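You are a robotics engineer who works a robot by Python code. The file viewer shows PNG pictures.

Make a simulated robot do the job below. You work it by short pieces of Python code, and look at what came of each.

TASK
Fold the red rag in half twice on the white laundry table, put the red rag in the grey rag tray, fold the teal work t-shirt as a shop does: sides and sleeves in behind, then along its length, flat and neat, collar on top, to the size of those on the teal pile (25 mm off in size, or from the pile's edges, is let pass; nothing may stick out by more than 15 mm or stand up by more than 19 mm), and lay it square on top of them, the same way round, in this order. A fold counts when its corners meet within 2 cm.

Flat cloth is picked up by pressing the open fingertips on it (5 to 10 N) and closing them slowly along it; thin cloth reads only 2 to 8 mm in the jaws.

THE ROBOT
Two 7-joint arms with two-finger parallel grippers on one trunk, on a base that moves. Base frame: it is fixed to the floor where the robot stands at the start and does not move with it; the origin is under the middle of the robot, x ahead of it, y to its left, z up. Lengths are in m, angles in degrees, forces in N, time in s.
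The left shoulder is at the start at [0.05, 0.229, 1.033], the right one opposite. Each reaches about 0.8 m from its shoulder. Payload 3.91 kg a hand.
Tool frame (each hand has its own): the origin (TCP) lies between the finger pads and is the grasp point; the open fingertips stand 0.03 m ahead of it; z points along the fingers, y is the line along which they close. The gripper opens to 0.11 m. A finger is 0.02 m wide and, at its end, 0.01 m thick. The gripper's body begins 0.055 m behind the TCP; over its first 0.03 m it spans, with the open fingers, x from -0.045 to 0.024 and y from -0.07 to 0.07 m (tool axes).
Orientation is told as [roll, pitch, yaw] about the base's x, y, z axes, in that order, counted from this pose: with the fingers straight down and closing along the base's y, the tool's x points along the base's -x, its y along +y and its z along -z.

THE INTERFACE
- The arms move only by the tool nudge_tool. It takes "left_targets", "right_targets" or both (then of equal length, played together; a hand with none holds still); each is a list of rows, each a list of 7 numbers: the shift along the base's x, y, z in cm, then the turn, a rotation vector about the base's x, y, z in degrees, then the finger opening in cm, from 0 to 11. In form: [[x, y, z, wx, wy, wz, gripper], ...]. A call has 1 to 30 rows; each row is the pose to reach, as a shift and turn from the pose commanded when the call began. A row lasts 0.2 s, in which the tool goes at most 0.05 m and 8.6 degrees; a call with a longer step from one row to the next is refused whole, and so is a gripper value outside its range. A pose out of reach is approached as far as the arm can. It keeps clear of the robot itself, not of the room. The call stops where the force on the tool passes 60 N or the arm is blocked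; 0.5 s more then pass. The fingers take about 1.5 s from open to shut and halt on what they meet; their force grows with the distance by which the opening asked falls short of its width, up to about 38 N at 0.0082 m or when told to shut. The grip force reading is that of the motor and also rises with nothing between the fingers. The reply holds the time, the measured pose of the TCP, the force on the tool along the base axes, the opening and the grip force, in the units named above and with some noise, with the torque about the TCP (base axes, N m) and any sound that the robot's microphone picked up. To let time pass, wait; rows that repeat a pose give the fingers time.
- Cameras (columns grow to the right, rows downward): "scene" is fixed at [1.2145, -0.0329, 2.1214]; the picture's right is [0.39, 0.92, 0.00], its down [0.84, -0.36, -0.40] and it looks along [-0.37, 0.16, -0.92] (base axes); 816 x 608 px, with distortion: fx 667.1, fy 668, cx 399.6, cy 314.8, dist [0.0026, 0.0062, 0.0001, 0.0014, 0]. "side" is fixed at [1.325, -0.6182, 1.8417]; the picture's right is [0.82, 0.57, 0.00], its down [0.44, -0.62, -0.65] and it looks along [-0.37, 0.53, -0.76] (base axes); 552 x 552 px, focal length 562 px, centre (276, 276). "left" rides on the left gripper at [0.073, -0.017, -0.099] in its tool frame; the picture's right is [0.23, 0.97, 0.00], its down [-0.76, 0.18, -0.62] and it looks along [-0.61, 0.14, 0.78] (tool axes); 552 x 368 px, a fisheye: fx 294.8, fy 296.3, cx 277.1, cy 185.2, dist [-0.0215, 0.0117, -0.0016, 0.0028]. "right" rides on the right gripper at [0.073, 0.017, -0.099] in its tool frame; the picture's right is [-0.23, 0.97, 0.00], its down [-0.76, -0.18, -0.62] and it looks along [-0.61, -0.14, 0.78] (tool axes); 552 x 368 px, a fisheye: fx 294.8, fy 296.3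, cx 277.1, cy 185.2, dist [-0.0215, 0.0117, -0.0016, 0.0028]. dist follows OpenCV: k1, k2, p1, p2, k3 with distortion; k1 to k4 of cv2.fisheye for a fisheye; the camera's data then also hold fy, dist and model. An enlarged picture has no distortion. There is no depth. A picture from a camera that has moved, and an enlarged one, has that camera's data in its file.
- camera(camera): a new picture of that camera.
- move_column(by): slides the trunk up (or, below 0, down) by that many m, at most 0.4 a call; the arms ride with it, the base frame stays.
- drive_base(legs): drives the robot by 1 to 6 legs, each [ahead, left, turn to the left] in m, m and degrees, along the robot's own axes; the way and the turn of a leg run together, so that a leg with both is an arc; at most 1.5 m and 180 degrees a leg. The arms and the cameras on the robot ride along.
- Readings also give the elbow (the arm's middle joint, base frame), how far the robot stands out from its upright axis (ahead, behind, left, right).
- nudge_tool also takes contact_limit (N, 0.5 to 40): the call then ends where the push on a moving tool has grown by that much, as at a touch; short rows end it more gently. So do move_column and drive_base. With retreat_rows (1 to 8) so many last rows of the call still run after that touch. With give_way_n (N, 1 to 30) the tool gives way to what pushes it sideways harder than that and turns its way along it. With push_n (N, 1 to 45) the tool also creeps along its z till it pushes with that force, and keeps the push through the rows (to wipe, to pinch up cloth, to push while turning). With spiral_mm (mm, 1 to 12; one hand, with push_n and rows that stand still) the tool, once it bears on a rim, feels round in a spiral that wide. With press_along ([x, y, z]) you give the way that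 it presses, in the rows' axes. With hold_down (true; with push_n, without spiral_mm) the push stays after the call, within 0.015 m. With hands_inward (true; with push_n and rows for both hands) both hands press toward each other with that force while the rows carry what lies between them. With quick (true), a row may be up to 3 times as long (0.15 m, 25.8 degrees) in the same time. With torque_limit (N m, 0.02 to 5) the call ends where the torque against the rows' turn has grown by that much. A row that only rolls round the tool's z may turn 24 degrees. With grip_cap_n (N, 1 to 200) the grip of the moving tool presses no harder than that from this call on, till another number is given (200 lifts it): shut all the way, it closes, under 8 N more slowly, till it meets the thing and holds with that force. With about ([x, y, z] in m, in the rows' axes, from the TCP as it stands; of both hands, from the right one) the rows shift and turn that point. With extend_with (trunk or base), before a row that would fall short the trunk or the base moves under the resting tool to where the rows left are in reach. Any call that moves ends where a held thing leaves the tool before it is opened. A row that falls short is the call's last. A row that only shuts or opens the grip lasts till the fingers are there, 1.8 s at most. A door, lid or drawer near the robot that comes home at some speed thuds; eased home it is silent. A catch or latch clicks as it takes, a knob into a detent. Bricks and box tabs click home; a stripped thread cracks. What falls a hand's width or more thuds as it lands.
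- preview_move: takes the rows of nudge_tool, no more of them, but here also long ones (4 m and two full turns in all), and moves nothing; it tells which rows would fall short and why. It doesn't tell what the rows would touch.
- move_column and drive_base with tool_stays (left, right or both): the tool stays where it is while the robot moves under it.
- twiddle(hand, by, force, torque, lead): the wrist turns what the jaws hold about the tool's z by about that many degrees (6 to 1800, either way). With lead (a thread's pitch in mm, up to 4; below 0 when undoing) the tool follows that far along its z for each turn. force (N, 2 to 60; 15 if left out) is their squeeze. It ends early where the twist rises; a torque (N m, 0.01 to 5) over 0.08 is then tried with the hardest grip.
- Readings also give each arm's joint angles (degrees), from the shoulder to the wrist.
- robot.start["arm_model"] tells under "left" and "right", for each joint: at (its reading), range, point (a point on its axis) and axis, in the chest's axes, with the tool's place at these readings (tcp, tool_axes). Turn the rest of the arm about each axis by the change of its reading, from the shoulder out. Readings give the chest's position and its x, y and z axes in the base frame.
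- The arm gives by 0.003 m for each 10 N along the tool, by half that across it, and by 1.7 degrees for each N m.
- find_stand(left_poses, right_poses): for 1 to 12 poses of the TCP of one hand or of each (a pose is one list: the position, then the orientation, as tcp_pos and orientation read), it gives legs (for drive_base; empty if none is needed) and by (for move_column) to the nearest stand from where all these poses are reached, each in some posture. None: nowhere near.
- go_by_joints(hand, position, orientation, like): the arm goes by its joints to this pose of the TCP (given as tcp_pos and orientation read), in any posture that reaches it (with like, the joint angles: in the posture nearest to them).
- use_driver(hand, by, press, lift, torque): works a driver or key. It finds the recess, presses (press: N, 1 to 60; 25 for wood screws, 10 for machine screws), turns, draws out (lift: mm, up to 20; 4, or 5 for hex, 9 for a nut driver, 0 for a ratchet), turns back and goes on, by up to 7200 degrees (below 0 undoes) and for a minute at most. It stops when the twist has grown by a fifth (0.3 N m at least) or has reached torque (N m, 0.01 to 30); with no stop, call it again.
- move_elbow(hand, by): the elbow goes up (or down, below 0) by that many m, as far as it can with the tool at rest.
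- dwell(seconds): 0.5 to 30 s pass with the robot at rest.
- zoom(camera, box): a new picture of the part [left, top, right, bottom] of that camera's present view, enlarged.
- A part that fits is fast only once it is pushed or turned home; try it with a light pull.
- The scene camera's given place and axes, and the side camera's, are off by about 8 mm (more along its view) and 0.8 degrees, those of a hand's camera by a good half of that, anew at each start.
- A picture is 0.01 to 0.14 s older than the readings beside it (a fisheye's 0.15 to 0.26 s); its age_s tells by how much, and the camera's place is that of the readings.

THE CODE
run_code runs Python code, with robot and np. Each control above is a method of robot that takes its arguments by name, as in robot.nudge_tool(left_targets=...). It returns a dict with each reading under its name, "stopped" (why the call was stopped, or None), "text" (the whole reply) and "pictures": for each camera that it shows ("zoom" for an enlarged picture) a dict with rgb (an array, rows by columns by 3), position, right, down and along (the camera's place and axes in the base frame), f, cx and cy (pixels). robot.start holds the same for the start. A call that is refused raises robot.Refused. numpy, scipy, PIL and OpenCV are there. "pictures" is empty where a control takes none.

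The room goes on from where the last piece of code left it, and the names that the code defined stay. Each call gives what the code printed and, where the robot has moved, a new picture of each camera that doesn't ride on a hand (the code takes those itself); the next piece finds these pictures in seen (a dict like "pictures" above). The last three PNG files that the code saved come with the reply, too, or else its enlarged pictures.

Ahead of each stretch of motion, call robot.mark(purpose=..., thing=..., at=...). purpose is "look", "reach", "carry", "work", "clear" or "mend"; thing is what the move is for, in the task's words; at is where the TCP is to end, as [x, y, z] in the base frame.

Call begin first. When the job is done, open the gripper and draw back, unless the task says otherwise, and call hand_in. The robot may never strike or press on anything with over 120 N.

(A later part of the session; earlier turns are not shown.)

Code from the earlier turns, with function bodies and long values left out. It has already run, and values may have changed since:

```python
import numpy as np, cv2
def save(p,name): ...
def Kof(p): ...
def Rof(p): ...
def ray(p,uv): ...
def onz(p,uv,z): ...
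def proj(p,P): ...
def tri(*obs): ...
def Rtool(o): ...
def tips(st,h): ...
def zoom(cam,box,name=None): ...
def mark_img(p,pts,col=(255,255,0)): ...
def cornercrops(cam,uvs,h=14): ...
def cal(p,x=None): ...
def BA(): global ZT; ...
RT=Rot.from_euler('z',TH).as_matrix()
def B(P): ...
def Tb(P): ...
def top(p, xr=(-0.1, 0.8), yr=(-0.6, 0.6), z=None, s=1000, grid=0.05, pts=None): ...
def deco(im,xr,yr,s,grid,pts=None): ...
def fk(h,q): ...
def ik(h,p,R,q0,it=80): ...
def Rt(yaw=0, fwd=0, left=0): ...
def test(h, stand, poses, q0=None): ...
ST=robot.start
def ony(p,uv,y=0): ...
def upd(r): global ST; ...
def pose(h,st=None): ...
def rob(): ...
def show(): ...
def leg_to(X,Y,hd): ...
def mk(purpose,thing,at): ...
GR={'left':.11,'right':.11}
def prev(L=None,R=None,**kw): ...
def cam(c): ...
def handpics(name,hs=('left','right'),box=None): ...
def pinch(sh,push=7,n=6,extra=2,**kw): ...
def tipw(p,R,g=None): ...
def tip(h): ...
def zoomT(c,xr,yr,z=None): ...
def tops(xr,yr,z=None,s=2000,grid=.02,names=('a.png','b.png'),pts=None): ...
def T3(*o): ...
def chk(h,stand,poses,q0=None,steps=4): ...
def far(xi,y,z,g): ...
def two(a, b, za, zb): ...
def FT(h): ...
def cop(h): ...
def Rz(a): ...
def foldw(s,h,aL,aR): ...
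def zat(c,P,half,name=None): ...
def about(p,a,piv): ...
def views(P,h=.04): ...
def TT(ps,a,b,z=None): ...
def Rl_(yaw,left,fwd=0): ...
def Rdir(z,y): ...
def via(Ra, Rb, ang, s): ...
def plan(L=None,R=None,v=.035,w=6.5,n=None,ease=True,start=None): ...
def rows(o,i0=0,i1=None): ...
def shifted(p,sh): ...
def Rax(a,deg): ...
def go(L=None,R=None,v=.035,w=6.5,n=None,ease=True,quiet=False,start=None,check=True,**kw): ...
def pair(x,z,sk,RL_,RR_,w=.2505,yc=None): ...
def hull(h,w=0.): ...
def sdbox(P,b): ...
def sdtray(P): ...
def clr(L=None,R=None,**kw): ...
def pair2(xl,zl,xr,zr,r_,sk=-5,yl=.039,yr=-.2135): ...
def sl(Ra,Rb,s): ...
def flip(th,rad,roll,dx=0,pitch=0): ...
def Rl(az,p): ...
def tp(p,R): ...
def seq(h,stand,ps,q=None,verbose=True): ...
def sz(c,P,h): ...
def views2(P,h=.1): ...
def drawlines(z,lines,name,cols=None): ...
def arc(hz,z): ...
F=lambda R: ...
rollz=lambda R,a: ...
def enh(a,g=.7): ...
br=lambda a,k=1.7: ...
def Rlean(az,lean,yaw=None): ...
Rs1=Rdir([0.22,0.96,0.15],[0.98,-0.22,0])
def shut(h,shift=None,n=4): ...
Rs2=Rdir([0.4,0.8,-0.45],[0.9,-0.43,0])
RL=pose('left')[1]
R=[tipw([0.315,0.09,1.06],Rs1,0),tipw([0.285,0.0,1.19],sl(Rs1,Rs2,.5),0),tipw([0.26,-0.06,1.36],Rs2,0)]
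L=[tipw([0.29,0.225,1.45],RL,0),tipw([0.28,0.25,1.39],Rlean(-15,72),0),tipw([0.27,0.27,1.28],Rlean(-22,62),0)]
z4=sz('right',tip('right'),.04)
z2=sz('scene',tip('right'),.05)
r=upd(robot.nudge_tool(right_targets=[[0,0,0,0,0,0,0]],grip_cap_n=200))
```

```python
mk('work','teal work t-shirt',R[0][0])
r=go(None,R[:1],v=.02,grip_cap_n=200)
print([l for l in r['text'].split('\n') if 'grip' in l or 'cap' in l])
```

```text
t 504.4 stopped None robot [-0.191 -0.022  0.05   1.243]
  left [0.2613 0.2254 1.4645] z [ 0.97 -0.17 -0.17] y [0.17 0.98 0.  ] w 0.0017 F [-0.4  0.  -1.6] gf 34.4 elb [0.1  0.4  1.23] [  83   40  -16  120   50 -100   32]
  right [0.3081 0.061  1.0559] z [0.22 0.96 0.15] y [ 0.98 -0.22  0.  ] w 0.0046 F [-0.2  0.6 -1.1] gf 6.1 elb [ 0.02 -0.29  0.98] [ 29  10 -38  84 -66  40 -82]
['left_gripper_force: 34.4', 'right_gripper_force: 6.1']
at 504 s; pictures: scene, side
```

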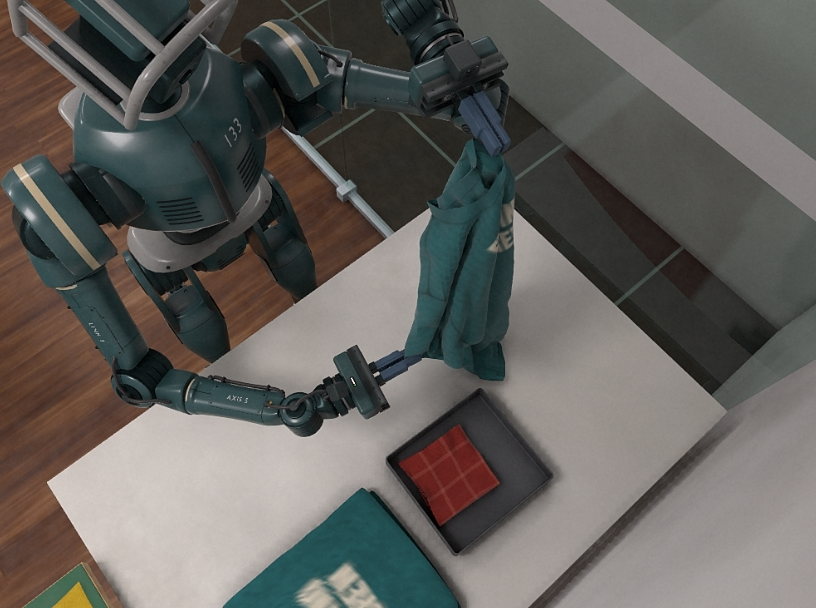

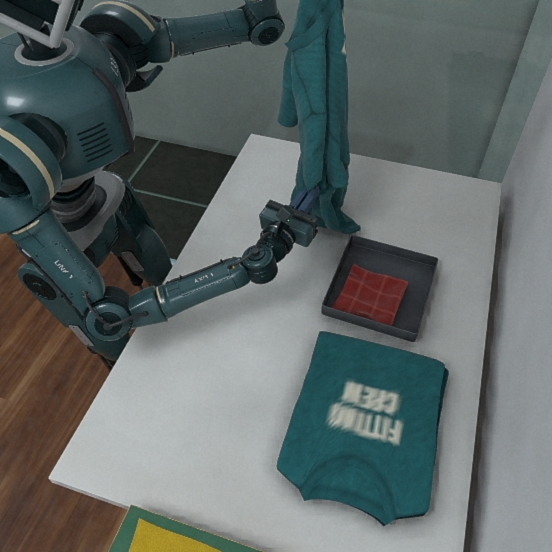

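```python
import linecache
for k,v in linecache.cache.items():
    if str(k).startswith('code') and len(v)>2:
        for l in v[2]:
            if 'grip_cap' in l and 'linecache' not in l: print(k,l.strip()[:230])
print(ST['text'][-500:])
```

```text
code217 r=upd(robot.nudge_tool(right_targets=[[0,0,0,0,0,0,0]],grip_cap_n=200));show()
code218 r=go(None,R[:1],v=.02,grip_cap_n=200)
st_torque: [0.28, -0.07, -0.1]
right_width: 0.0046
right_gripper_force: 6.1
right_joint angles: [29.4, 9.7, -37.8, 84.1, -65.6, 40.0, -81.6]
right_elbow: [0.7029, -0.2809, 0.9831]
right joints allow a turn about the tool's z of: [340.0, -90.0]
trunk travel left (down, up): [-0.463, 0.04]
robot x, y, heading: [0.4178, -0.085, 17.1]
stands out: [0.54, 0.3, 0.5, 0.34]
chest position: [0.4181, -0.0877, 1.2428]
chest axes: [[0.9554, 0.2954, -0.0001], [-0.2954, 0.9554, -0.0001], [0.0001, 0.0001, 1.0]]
at 504 s; pictures: none, as the robot has not moved
```

```python
r=upd(robot.nudge_tool(right_targets=[[0,0,0,0,0,0,0]]*2,grip_cap_n=36));show()
```

```text
t 505.5 stopped None robot [-0.191 -0.022  0.05   1.243]
  left [0.2613 0.2253 1.4646] z [ 0.97 -0.17 -0.17] y [0.17 0.98 0.  ] w 0.0017 F [-0.5 -0.3 -1.7] gf 34.4 elb [0.1  0.4  1.23] [  83   40  -16  120   50 -100   32]
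  right [0.3082 0.0615 1.0553] z [0.22 0.96 0.15] y [ 0.98 -0.22  0.  ] w 0.0046 F [-0.2  0.7 -0.7] gf 6.5 elb [ 0.02 -0.29  0.98] [ 29  10 -38  84 -66  40 -82]
at 506 s; pictures: scene, side
```

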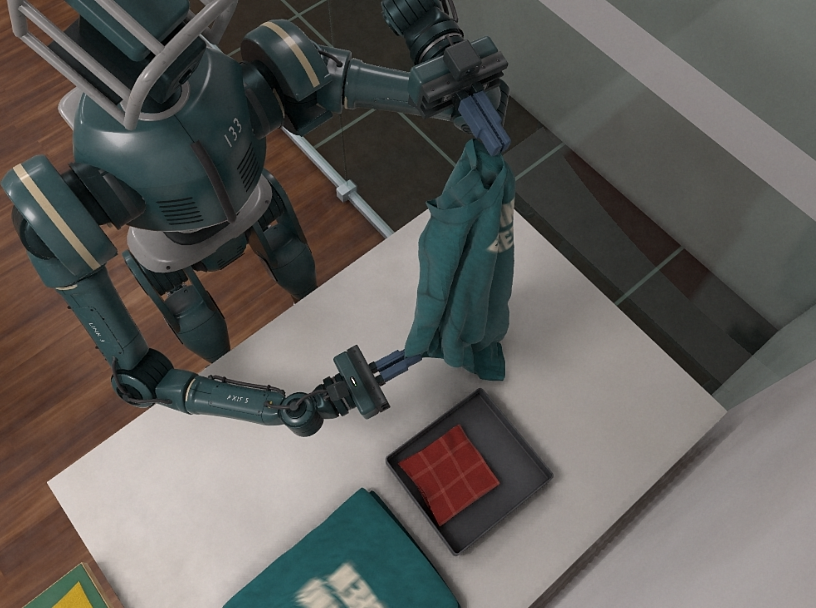

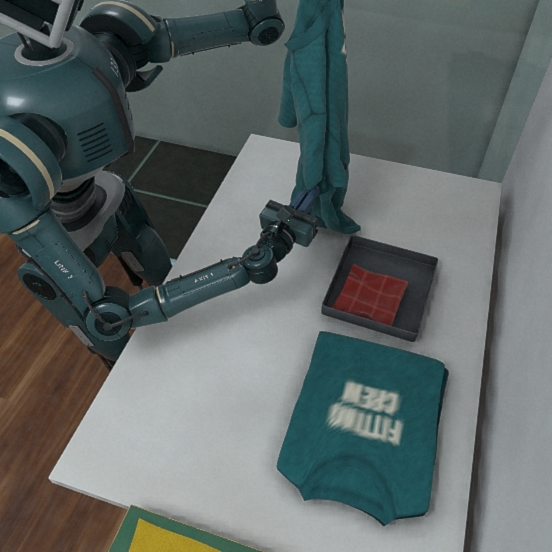

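```python
Rs2=Rdir([0.42,0.82,-0.38],[0.9,-0.45,0])
R=[tipw([0.285,0.02,1.19],sl(Rs1,Rs2,.45),0),tipw([0.255,-0.02,1.33],sl(Rs1,Rs2,.85),0),tipw([0.24,-0.02,1.46],Rs2,0)]
L=[tipw([0.285,0.235,1.42],Rlean(-13,76),0),tipw([0.27,0.25,1.34],Rlean(-22,66),0),tipw([0.25,0.24,1.25],Rlean(-32,56),0)]
print(prev(L,R)['text'])
q,_=seq('left',tuple(rob()),[(w[0]+w[1][:,2]*.03,w[1]) for w in L])
q,_=seq('right',tuple(rob()),[(w[0]+w[1][:,2]*.03,w[1]) for w in R])
mk('work','teal work t-shirt',R[-1][0])
go(L,R,v=.028,grip_cap_n=200)
z1=sz('side',[0.24,0.08,1.15],.36);z2=sz('scene',[0.24,0.08,1.2],.27);z4=cam('right');z5=cam('left')
save(br(z1['rgb'],1.6),'a.png');save(br(z2['rgb'],1.5),'b.png');save(br(np.hstack([z5['rgb'],z4['rgb']]),1.4),'c.png')
```

```text
15 rows; every row is in reach
every row is in reach
   [0.285 0.235 1.42 ] err 0.0003 marg 15 [  76.   44.  -11.  123.   56. -100.   30.] elb [0.08 0.42 1.21]
   [0.27 0.25 1.34] err 0.0 marg 16 [ 59.  48.   1. 125.  70. -99.  21.] elb [0.05 0.44 1.15]
   [0.25 0.24 1.25] err 0.0 marg 15 [ 42.  48.   9. 129.  78. -99.  12.] elb [0.01 0.44 1.1 ]
   [0.285 0.02  1.19 ] err 0.0 marg 29 [ 52.  37. -50. 115. -97.  31. -14.] elb [ 0.07 -0.42  1.09]
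   [ 0.255 -0.02   1.33 ] err 0.0001 marg 26 [ 79.  39. -44. 118. -95.  58.  14.] elb [ 0.11 -0.44  1.21]
   [ 0.24 -0.02  1.46] err 0.0 marg 41 [102.  30. -42. 101. -86.  74.  17.] elb [ 0.13 -0.39  1.31]
t 510.0 stopped None robot [-0.191 -0.022  0.05   1.242]
  left [0.2295 0.2526 1.2678] z [ 0.7  -0.43 -0.56] y [0.53 0.85 0.  ] w 0.0017 F [-0.1  0.1 -0.4] gf 34.4 elb [-0.01  0.45  1.12] [ 42  53   6 128  80 -95  13]
  right [ 0.2275 -0.0447  1.4723] z [ 0.42  0.82 -0.39] y [ 0.89 -0.46  0.01] w 0.0046 F [-0.2  0.6 -1.4] gf 6.5 elb [ 0.13 -0.39  1.31] [101  28 -40 100 -88  77  18]
at 511 s; pictures: scene, side, a.png, b.png, c.png
```

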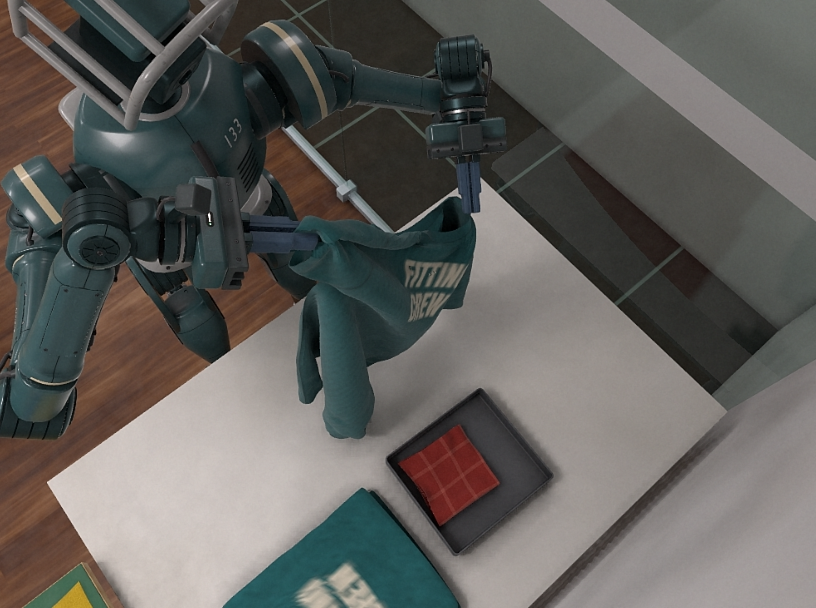

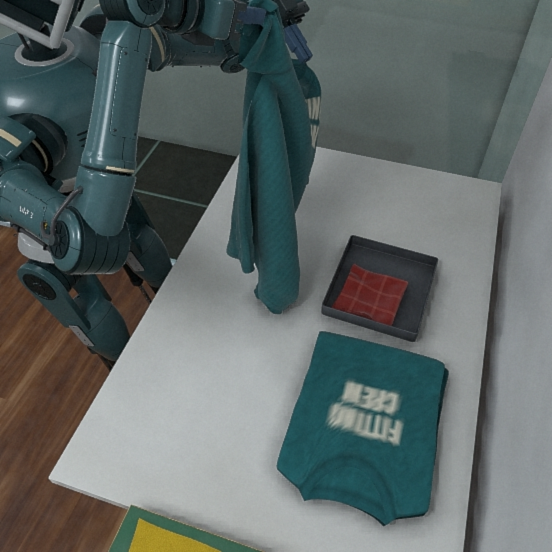

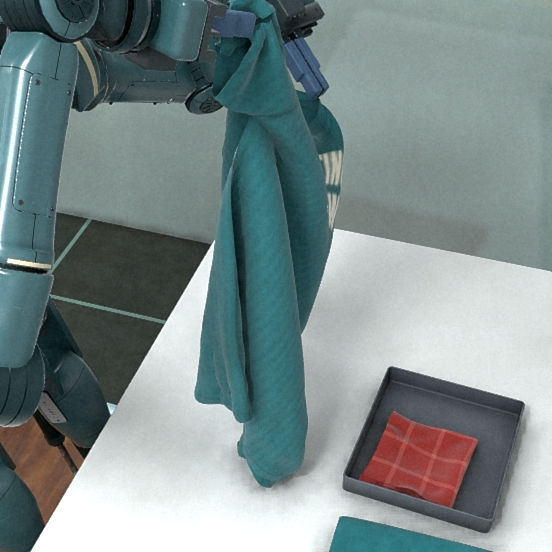

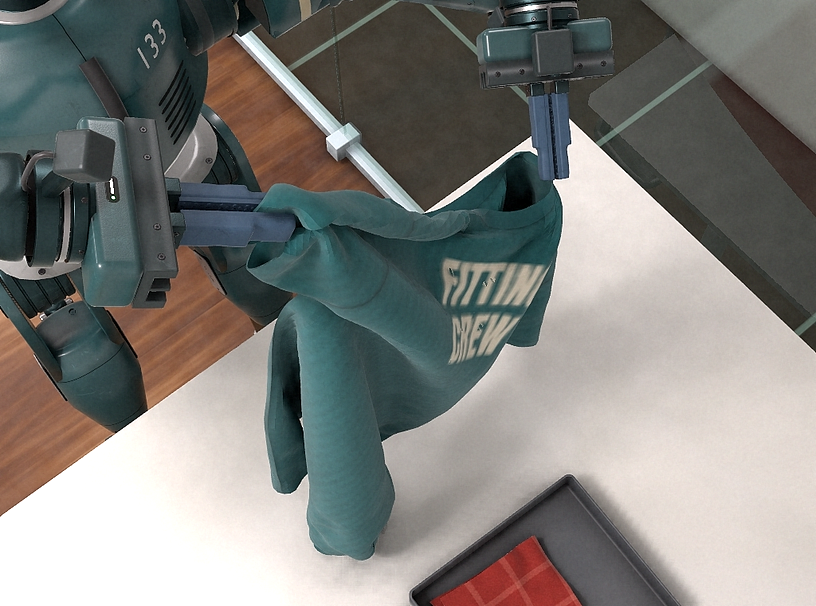

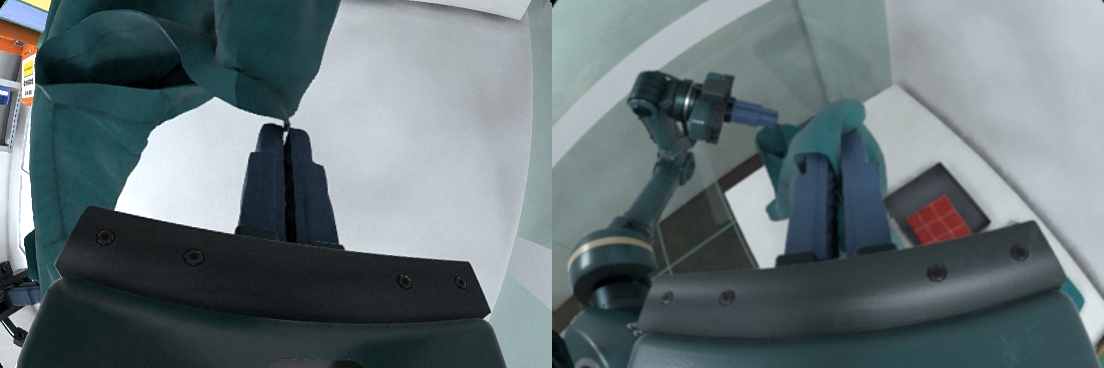

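```python
RLs=Rdir([0.15,-0.68,-0.72],[0.98,0.2,0]);print(RLs.round(2))
L=[tipw([0.247,0.245,1.252],pose('left')[1],.015),tipw([0.235,0.245,1.30],sl(pose('left')[1],RLs,.5),.04),tipw([0.235,0.19,1.36],RLs,.06)]
print(prev(L)['text'])
q,_=seq('left',tuple(rob()),[(w[0]+w[1][:,2]*.03,w[1]) for w in L]+[([0.25,0.05,1.27],RLs)])
```

```text
[[-0.14  0.98  0.15]
 [ 0.7   0.21 -0.68]
 [-0.7   0.01 -0.72]]
11 rows; every row is in reach
every row is in reach
   [0.247 0.245 1.252] err 0.0 marg 15 [ 41.  54.   8. 129.  81. -95.  13.] elb [-0.01  0.46  1.12]
   [0.235 0.245 1.3  ] err 0.0 marg 14 [  62.   57.   -6.  110.  103. -101.   -7.] elb [0.02 0.47 1.18]
   [0.235 0.19  1.36 ] err 0.0 marg 8 [  92.   49.  -34.   90.  117. -107.  -20.] elb [0.07 0.43 1.27]
   [0.25 0.05 1.27] err 0.0 marg 12 [  73.   28.  -27.  105.   94. -103.   -7.] elb [0.13 0.34 1.18]
at 513 s; pictures: scene, side
```

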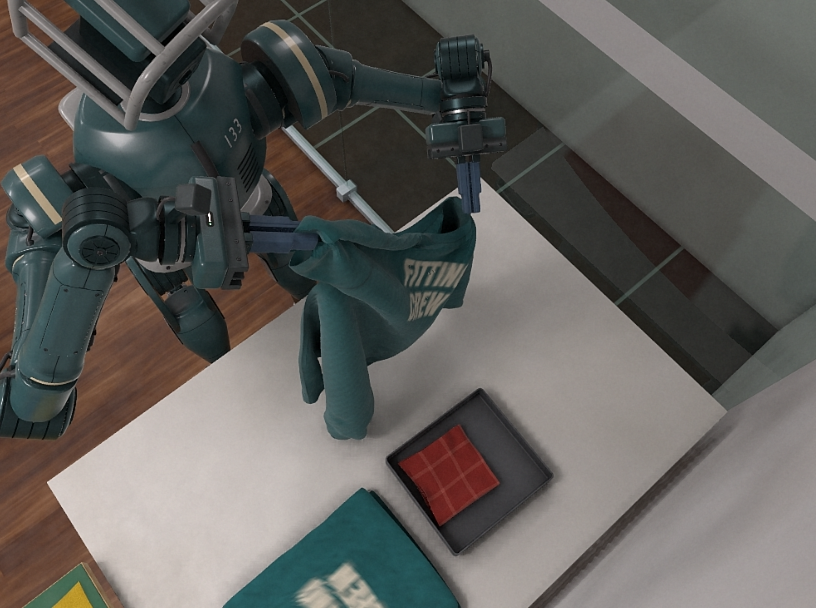

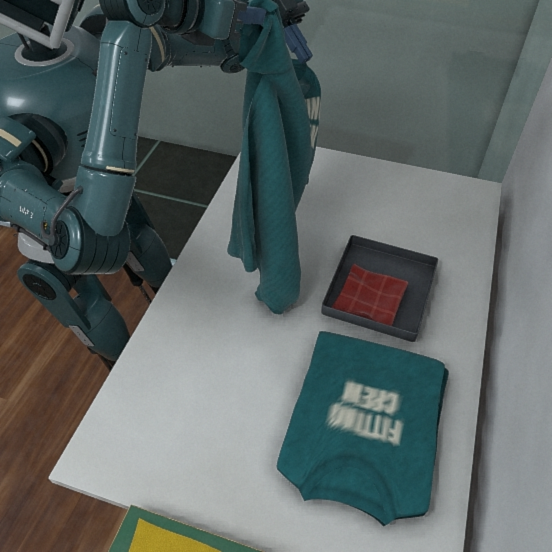

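```python
L=[tipw([0.25,0.24,1.252],pose('left')[1],.015),tipw([0.25,0.215,1.285],sl(pose('left')[1],RLs,.45),.04),tipw([0.25,0.16,1.35],RLs,.06)]
mk('reach','teal work t-shirt',L[-1][0])
go(L[:1],None,n=2,quiet=True);go(L[1:],None,v=.025)
import time
z1=sz('side',[0.24,0.02,1.15],.36);z2=sz('scene',[0.24,0.03,1.28],.2);z5=cam('left');z6=sz('left',[0.25,0.03,1.29],.13)
save(br(z6['rgb'],1.9),'a.png');save(br(z2['rgb'],1.5),'b.png');save(br(z5['rgb'],1.6),'c.png')
```

```text
t 516.6 stopped None robot [-0.191 -0.022  0.05   1.236]
  left [0.2458 0.1802 1.3717] z [ 0.14 -0.68 -0.72] y [0.98 0.2  0.  ] w 0.0587 F [ 0.1 -0.  -0.7] gf 0.0 elb [0.09 0.41 1.26] [  92   44  -35   89  114 -106  -19]
  right [ 0.2282 -0.0444  1.4711] z [ 0.42  0.82 -0.39] y [ 0.89 -0.46  0.01] w 0.0046 F [ 0.2  0.3 -1.9] gf 6.6 elb [ 0.13 -0.38  1.31] [102  28 -40  99 -88  77  17]
at 518 s; pictures: scene, side, a.png, b.png, c.png
```

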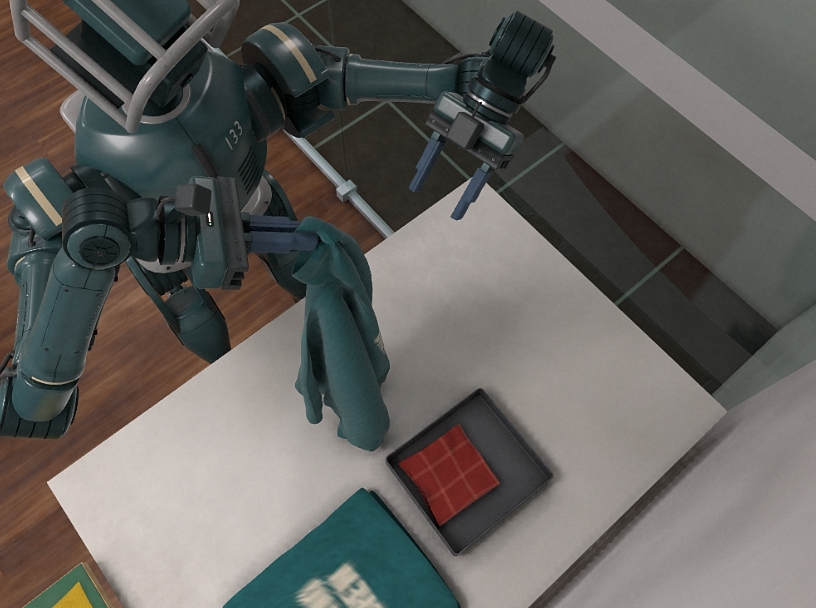

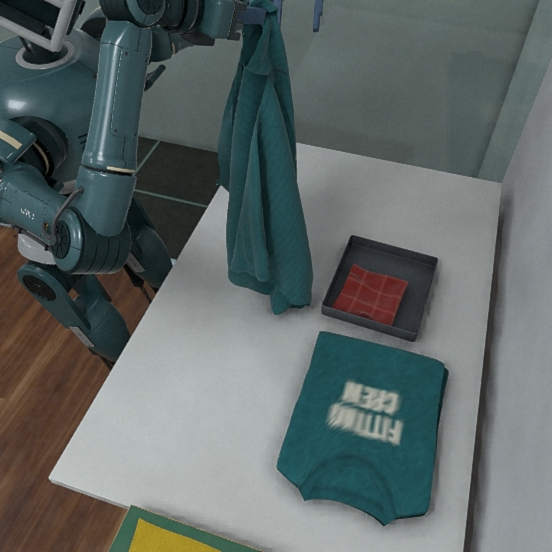

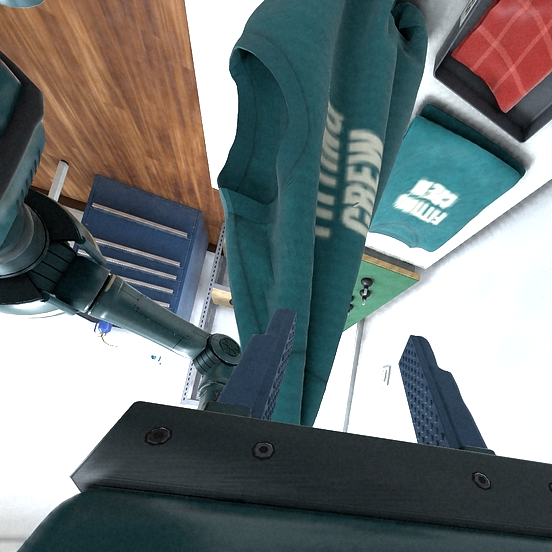

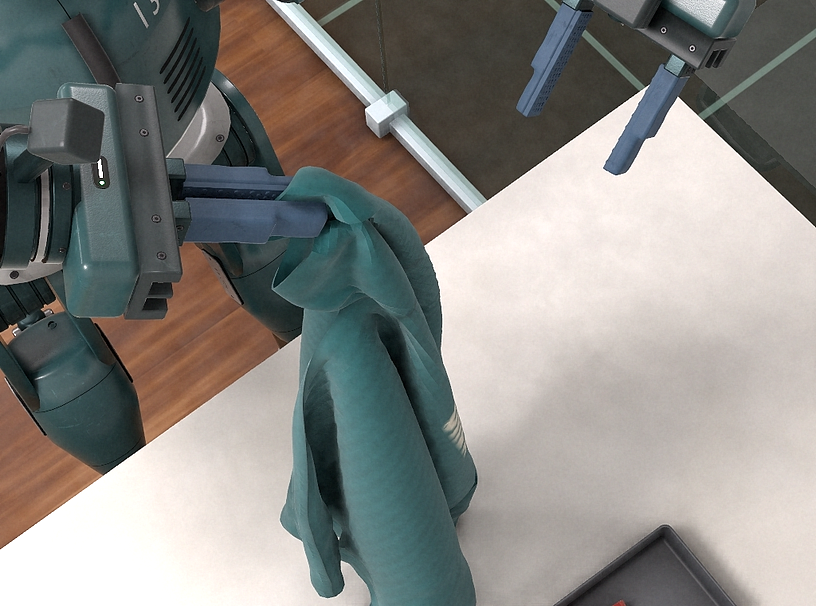

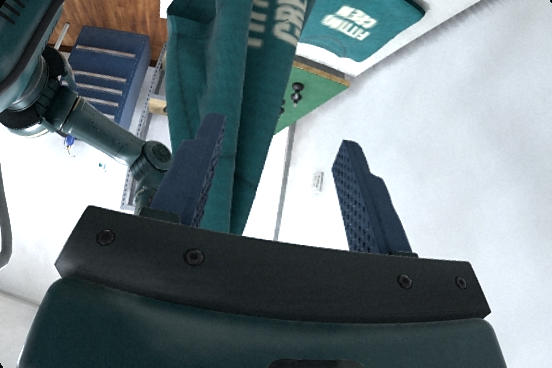

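```python
time.sleep(1.5)
z6=sz('left',[0.22,0.03,1.27],.085);z2=sz('scene',[0.22,0.03,1.27],.11);z1=sz('side',[0.22,0.02,1.22],.2)
save(br(z6['rgb'],2.3),'a.png');save(br(z2['rgb'],1.7),'b.png');save(br(z1['rgb'],1.8),'c.png')
```

```text
at 518 s; pictures: a.png, b.png, c.png
```

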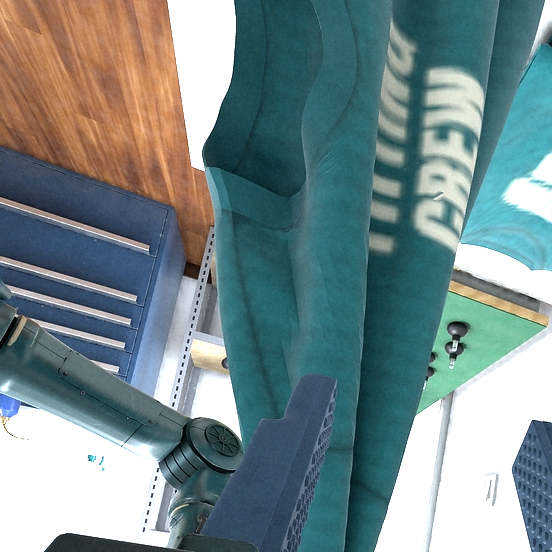

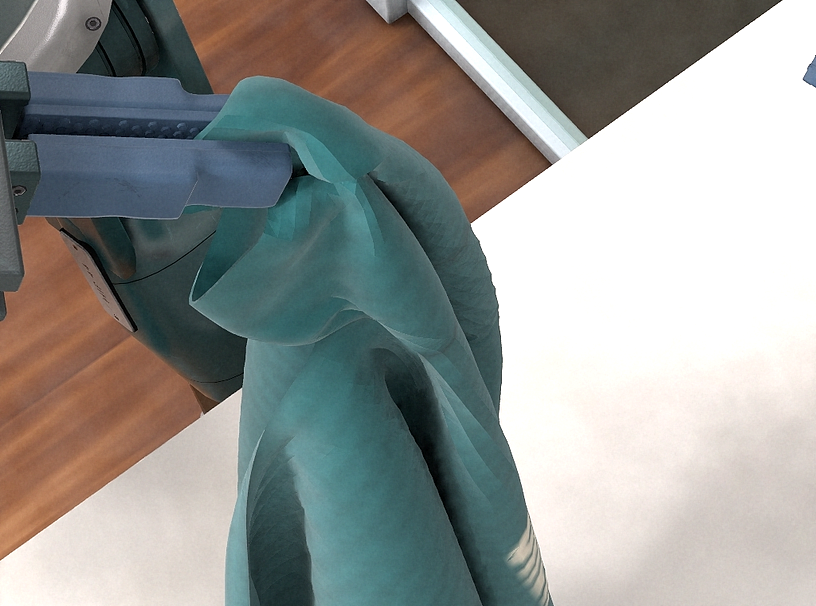

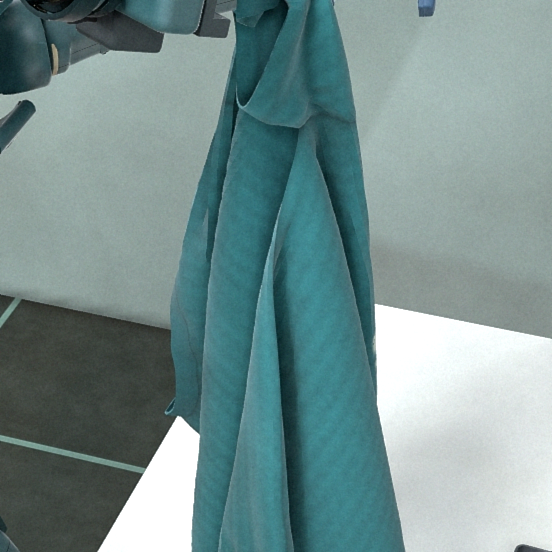

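```python
def onplane(z,uv,ax,val):
    c=cal(z);o=Tb(np.array(c['position'],float));dd=Tb(np.array(c['position'],float)+np.squeeze(ray(c,uv)))-o
    return o+dd*(val-o[ax])/dd[ax]
print('HPS?',T3((z6,(205,165)),(z1,(166,410))))
print('print G/W',T3((z6,(445,235)),(z1,(374,350))))
for Y in (-0.01,0.01,0.03):
    print(Y,[onplane(z6,uv,1,Y).round(3) for uv in ((205,165),(222,215),(272,400),(283,450),(352,480),(390,500),(243,440),(355,440))])
zL0=z6
```

```text
HPS? (array([ 0.1419, -0.0468,  1.14  ]), array([0.0151, 0.0151]))
print G/W (array([0.2915, 0.017 , 1.1749]), array([0.0023, 0.0023]))
-0.01 [array([ 0.136, -0.01 ,  1.173]), array([ 0.152, -0.01 ,  1.201]), array([ 0.203, -0.01 ,  1.308]), array([ 0.215, -0.01 ,  1.338]), array([ 0.261, -0.01 ,  1.348]), array([ 0.289, -0.01 ,  1.356]), array([ 0.191, -0.01 ,  1.337]), array([ 0.259, -0.01 ,  1.321])]
0.01 [array([0.14 , 0.01 , 1.187]), array([0.155, 0.01 , 1.213]), array([0.202, 0.01 , 1.314]), array([0.214, 0.01 , 1.342]), array([0.258, 0.01 , 1.351]), array([0.284, 0.01 , 1.358]), array([0.191, 0.01 , 1.341]), array([0.255, 0.01 , 1.326])]
0.03 [array([0.144, 0.03 , 1.201]), array([0.158, 0.03 , 1.226]), array([0.202, 0.03 , 1.319]), array([0.213, 0.03 , 1.345]), array([0.254, 0.03 , 1.354]), array([0.278, 0.03 , 1.361]), array([0.192, 0.03 , 1.345]), array([0.251, 0.03 , 1.33 ])]
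at 518 s; pictures: none, as the robot has not moved
```

```python
RLs=Rdir([0.43,-0.67,-0.6],[0.84,0.54,0])
Pj=np.array([0.212,0.01,1.325])
L=[tipw(Pj-RLs[:,2]*.085,RLs,.075)]
q,_=seq('left',tuple(rob()),[(w[0]+w[1][:,2]*.03,w[1]) for w in L]+[(Pj+RLs[:,2]*.02,RLs)])
print(prev(L+[tipw(Pj+RLs[:,2]*.02,RLs,.075)])['text'])
```

```text
[0.175 0.067 1.376] err 0.0001 marg 14 [  91.   35.  -24.  117.   98. -101.   28.] elb [0.12 0.38 1.26]
   [ 0.221 -0.003  1.313] err 0.0 marg 19 [ 81.  24. -31. 119.  80. -96.  26.] elb [0.14 0.33 1.21]
8 rows; every row is in reach
every row is in reach
at 518 s; pictures: scene, side
```

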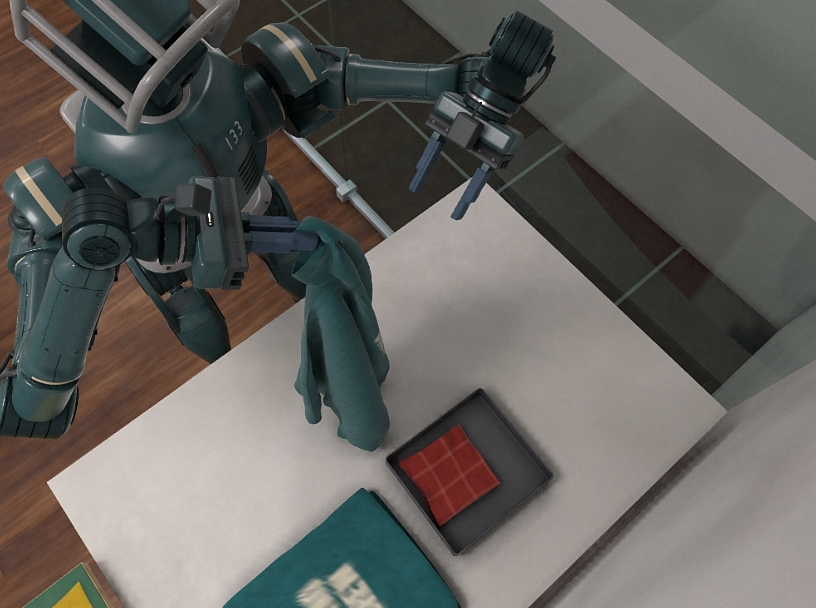

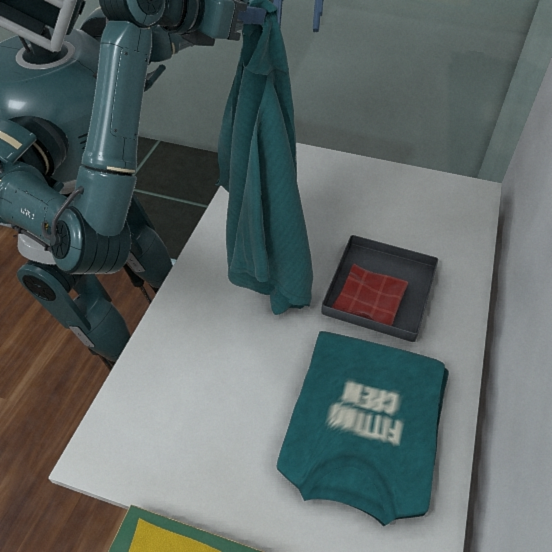

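```python
mk('reach','teal work t-shirt',L[-1][0])
go(L,None,v=.025)
z6=sz('left',Pj+[-.02,0,-.04],.1);z7=sz('left',Pj,.05);z2=sz('scene',[0.2,0.03,1.32],.11)
save(br(z6['rgb'],2.3),'a.png');save(br(z7['rgb'],2.5),'b.png');save(br(z2['rgb'],1.6),'c.png')
```

```text
t 520.0 stopped None robot [-0.191 -0.022  0.05   1.236]
  left [0.162  0.0876 1.3949] z [ 0.44 -0.67 -0.6 ] y [0.84 0.54 0.  ] w 0.0739 F [-0.  -0.1 -0.4] gf 0.0 elb [0.08 0.41 1.28] [ 98  44 -36 117 104 -90  25]
  right [ 0.2278 -0.0444  1.4718] z [ 0.42  0.82 -0.39] y [ 0.89 -0.46  0.01] w 0.0046 F [-0.2  0.2 -2.1] gf 6.6 elb [ 0.13 -0.39  1.31] [102  28 -40  99 -88  77  17]
at 521 s; pictures: scene, side, a.png, b.png, c.png
```

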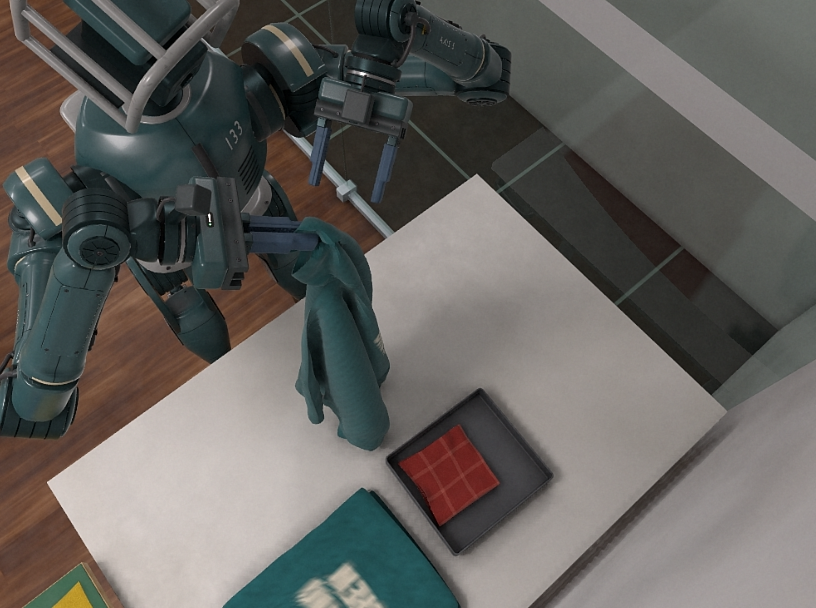

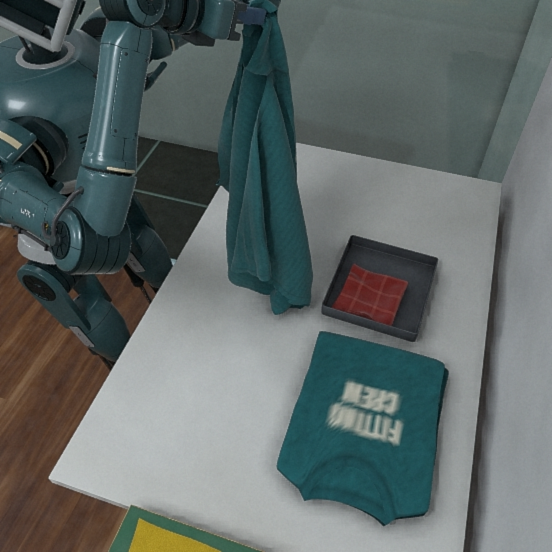

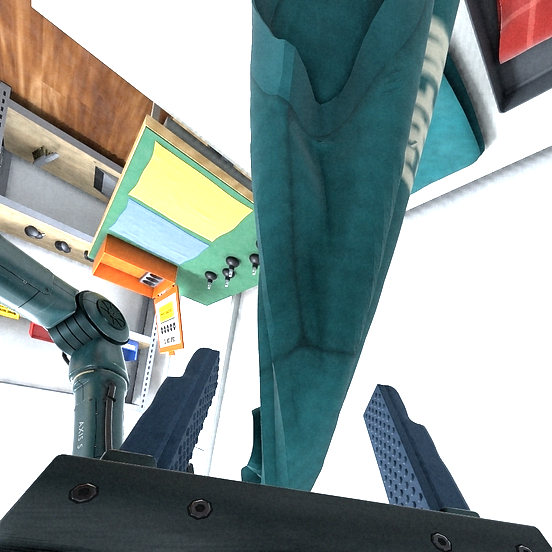

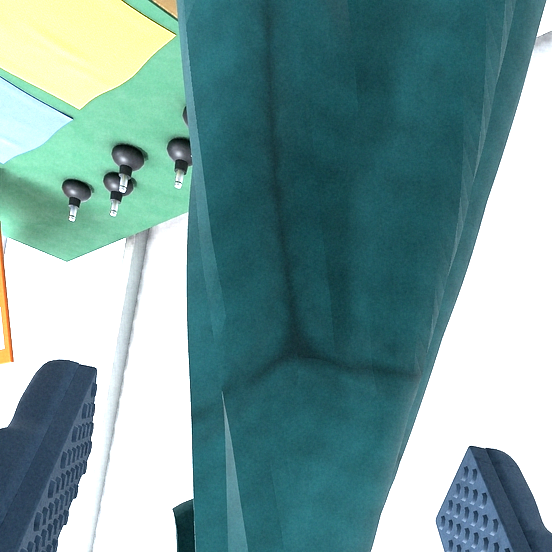

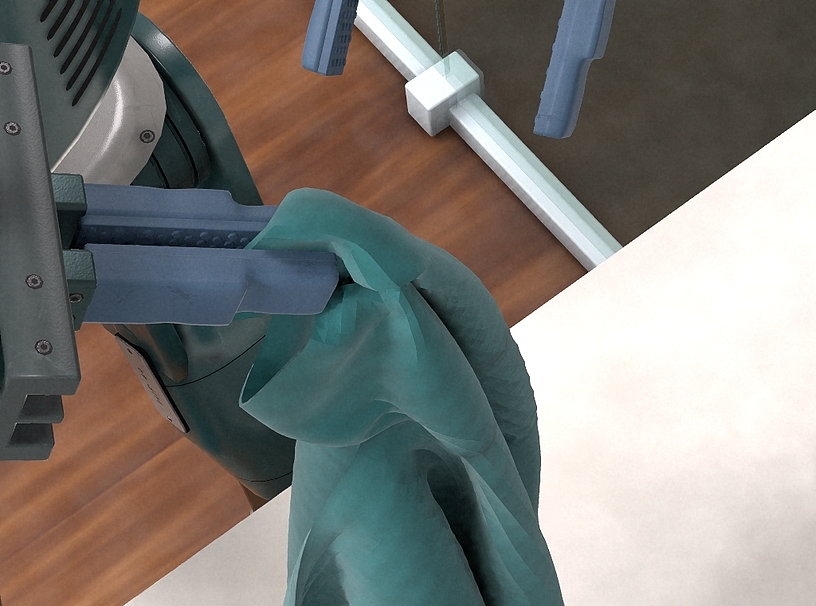

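```python
print('seam/band',T3((zL0,(222,215)),(z6,(290,112))),'kink',T3((zL0,(295,228)),(z6,(320,140))),'front edge',T3((zL0,(352,480)),(z7,(420,375))))
best=[]
for v in range(400,480,5):
    u=272+(v-400)*0.22
    X,e=T3((zL0,(u,v)),(z7,(297,355)));best.append((float(e[0]),v,X))
print(sorted(best,key=lambda x:x[0])[:2])
J=sorted(best,key=lambda x:x[0])[0][2]
p,Rm=pose('left');print('J in tool',(J-p)@Rm)
def toolray(z,uv,h,zt):
    c=cal(z);o=Tb(np.array(c['position'],float));dd=Tb(np.array(c['position'],float)+np.squeeze(ray(c,uv)))-o
    p,Rm=pose(h);o=(o-p)@Rm;dd=dd@Rm;return (o+dd*(zt-o[2])/dd[2]).round(4)
zt=((J-p)@Rm)[2]
for uv in ((190,415),(222,392),(297,355),(420,375)): print(uv,toolray(z7,uv,'left',zt),toolray(z7,uv,'left',zt+.015))
```

```text
seam/band (array([0.1605, 0.0406, 1.234 ]), array([0.0017, 0.0017])) kink (array([0.1959, 0.0232, 1.2141]), array([0.0007, 0.0007])) front edge (array([0.2499, 0.0399, 1.3471]), array([0.0082, 0.0082]))
[(0.0005, 445, array([0.2124, 0.0246, 1.3421])), (0.0009, 450, array([0.2133, 0.0236, 1.3431]))]
J in tool [-0.0059  0.0078  0.0959]
(190, 415) [-0.0322 -0.0191  0.0959] [-0.0403 -0.0192  0.1109]
(222, 392) [-0.0226 -0.011   0.0959] [-0.03   -0.0105  0.1109]
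(297, 355) [-0.0064  0.0078  0.0959] [-0.0126  0.0098  0.1109]
(420, 375) [-0.0043  0.0443  0.0959] [-0.0103  0.0489  0.1109]
at 521 s; pictures: none, as the robot has not moved
```

```python
Pt=J+RLs[:,2]*.017+RLs[:,1]*.003
mk('reach','teal work t-shirt',Pt-RLs[:,2]*.03)
go([tipw(Pt-RLs[:,2]*.04,RLs,.08),tipw(Pt,RLs,.078)],None,v=.02)
z7=sz('left',J,.05);z2=sz('scene',J,.08)
save(br(z7['rgb'],2.5),'a.png');save(br(z2['rgb'],1.6),'b.png')
```

```text
t 522.4 stopped None robot [-0.191 -0.022  0.05   1.236]
  left [0.209  0.0345 1.3498] z [ 0.43 -0.67 -0.6 ] y [ 0.84  0.54 -0.  ] w 0.0769 F [-0.1  0.  -0.5] gf 0.1 elb [0.11 0.38 1.26] [ 92  38 -43 116  93 -83  24]
  right [ 0.2278 -0.0446  1.4718] z [ 0.42  0.82 -0.38] y [ 0.89 -0.46  0.01] w 0.0046 F [-0.3  0.3 -2. ] gf 5.7 elb [ 0.13 -0.39  1.31] [102  28 -40  99 -88  77  17]
at 523 s; pictures: scene, side, a.png, b.png
```

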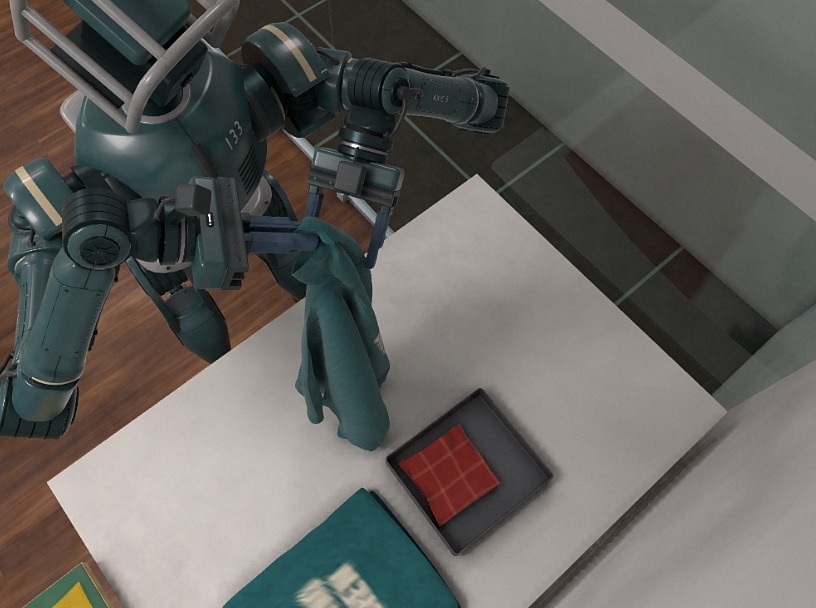

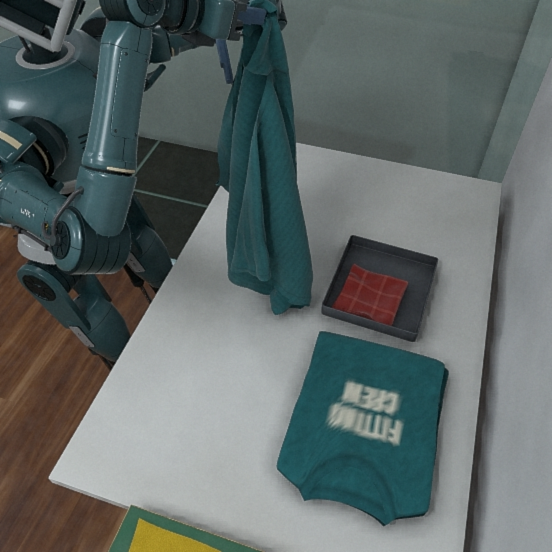

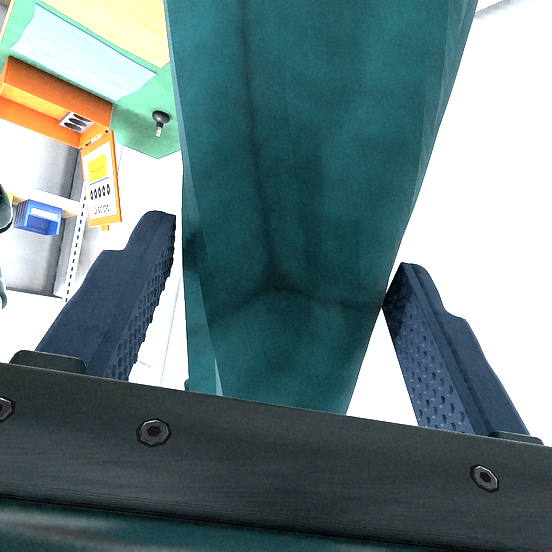

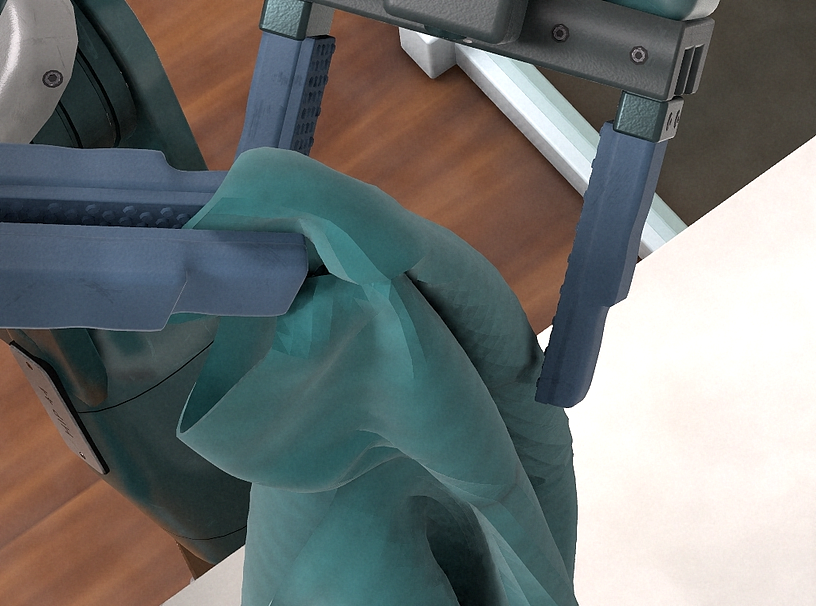

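```python
J2,e=T3((z6,(305,346)),(z7,(277,288)));p,Rm=pose('left');print(J2,e,(J2-p)@Rm)
for a,b in (((272,362),(208,335)),((355,354),(384,306)),((260,371),(186,262))):
    X,e=T3((z6,a),(z7,b));print(X,e,((X-p)@Rm).round(3))
```

```text
[0.2146 0.0224 1.3421] [0.0001 0.0001] [-0.0018 -0.0018  0.0152]
[0.1893 0.0246 1.3604] [0.0007 0.0007] [-0.007 -0.022 -0.008]
[0.2394 0.0472 1.3419] [0.0006 0.0006] [0.003 0.032 0.009]
[ 0.2268 -0.0572  1.3435] [0.0119 0.0119] [-0.047 -0.034  0.073]
at 523 s; pictures: none, as the robot has not moved
```

```python
t=tip('left')
mk('reach','teal work t-shirt',pose('left')[0])
r=upd(robot.nudge_tool(left_targets=[[*map(float,RT@(RLs[:,1]*.002)*100),0,0,0,0]]));GR['left']=0;show()
z7=sz('left',J,.04);z2=sz('scene',J,.07)
save(br(z7['rgb'],2.5),'a.png');save(br(z2['rgb'],1.6),'b.png')
```

```text
t 523.8 stopped None robot [-0.191 -0.022  0.05   1.236]
  left [0.2113 0.0355 1.3496] z [ 0.43 -0.67 -0.6 ] y [ 0.84  0.54 -0.  ] w 0.0238 F [-0.1  0.1 -0.5] gf 0.0 elb [0.11 0.38 1.26] [ 92  38 -43 116  93 -83  24]
  right [ 0.2278 -0.0446  1.4718] z [ 0.42  0.82 -0.38] y [ 0.89 -0.46  0.01] w 0.0046 F [-0.1  0.2 -1.8] gf 6.2 elb [ 0.13 -0.39  1.31] [102  28 -40  99 -88  77  17]
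at 525 s; pictures: scene, side, a.png, b.png
```

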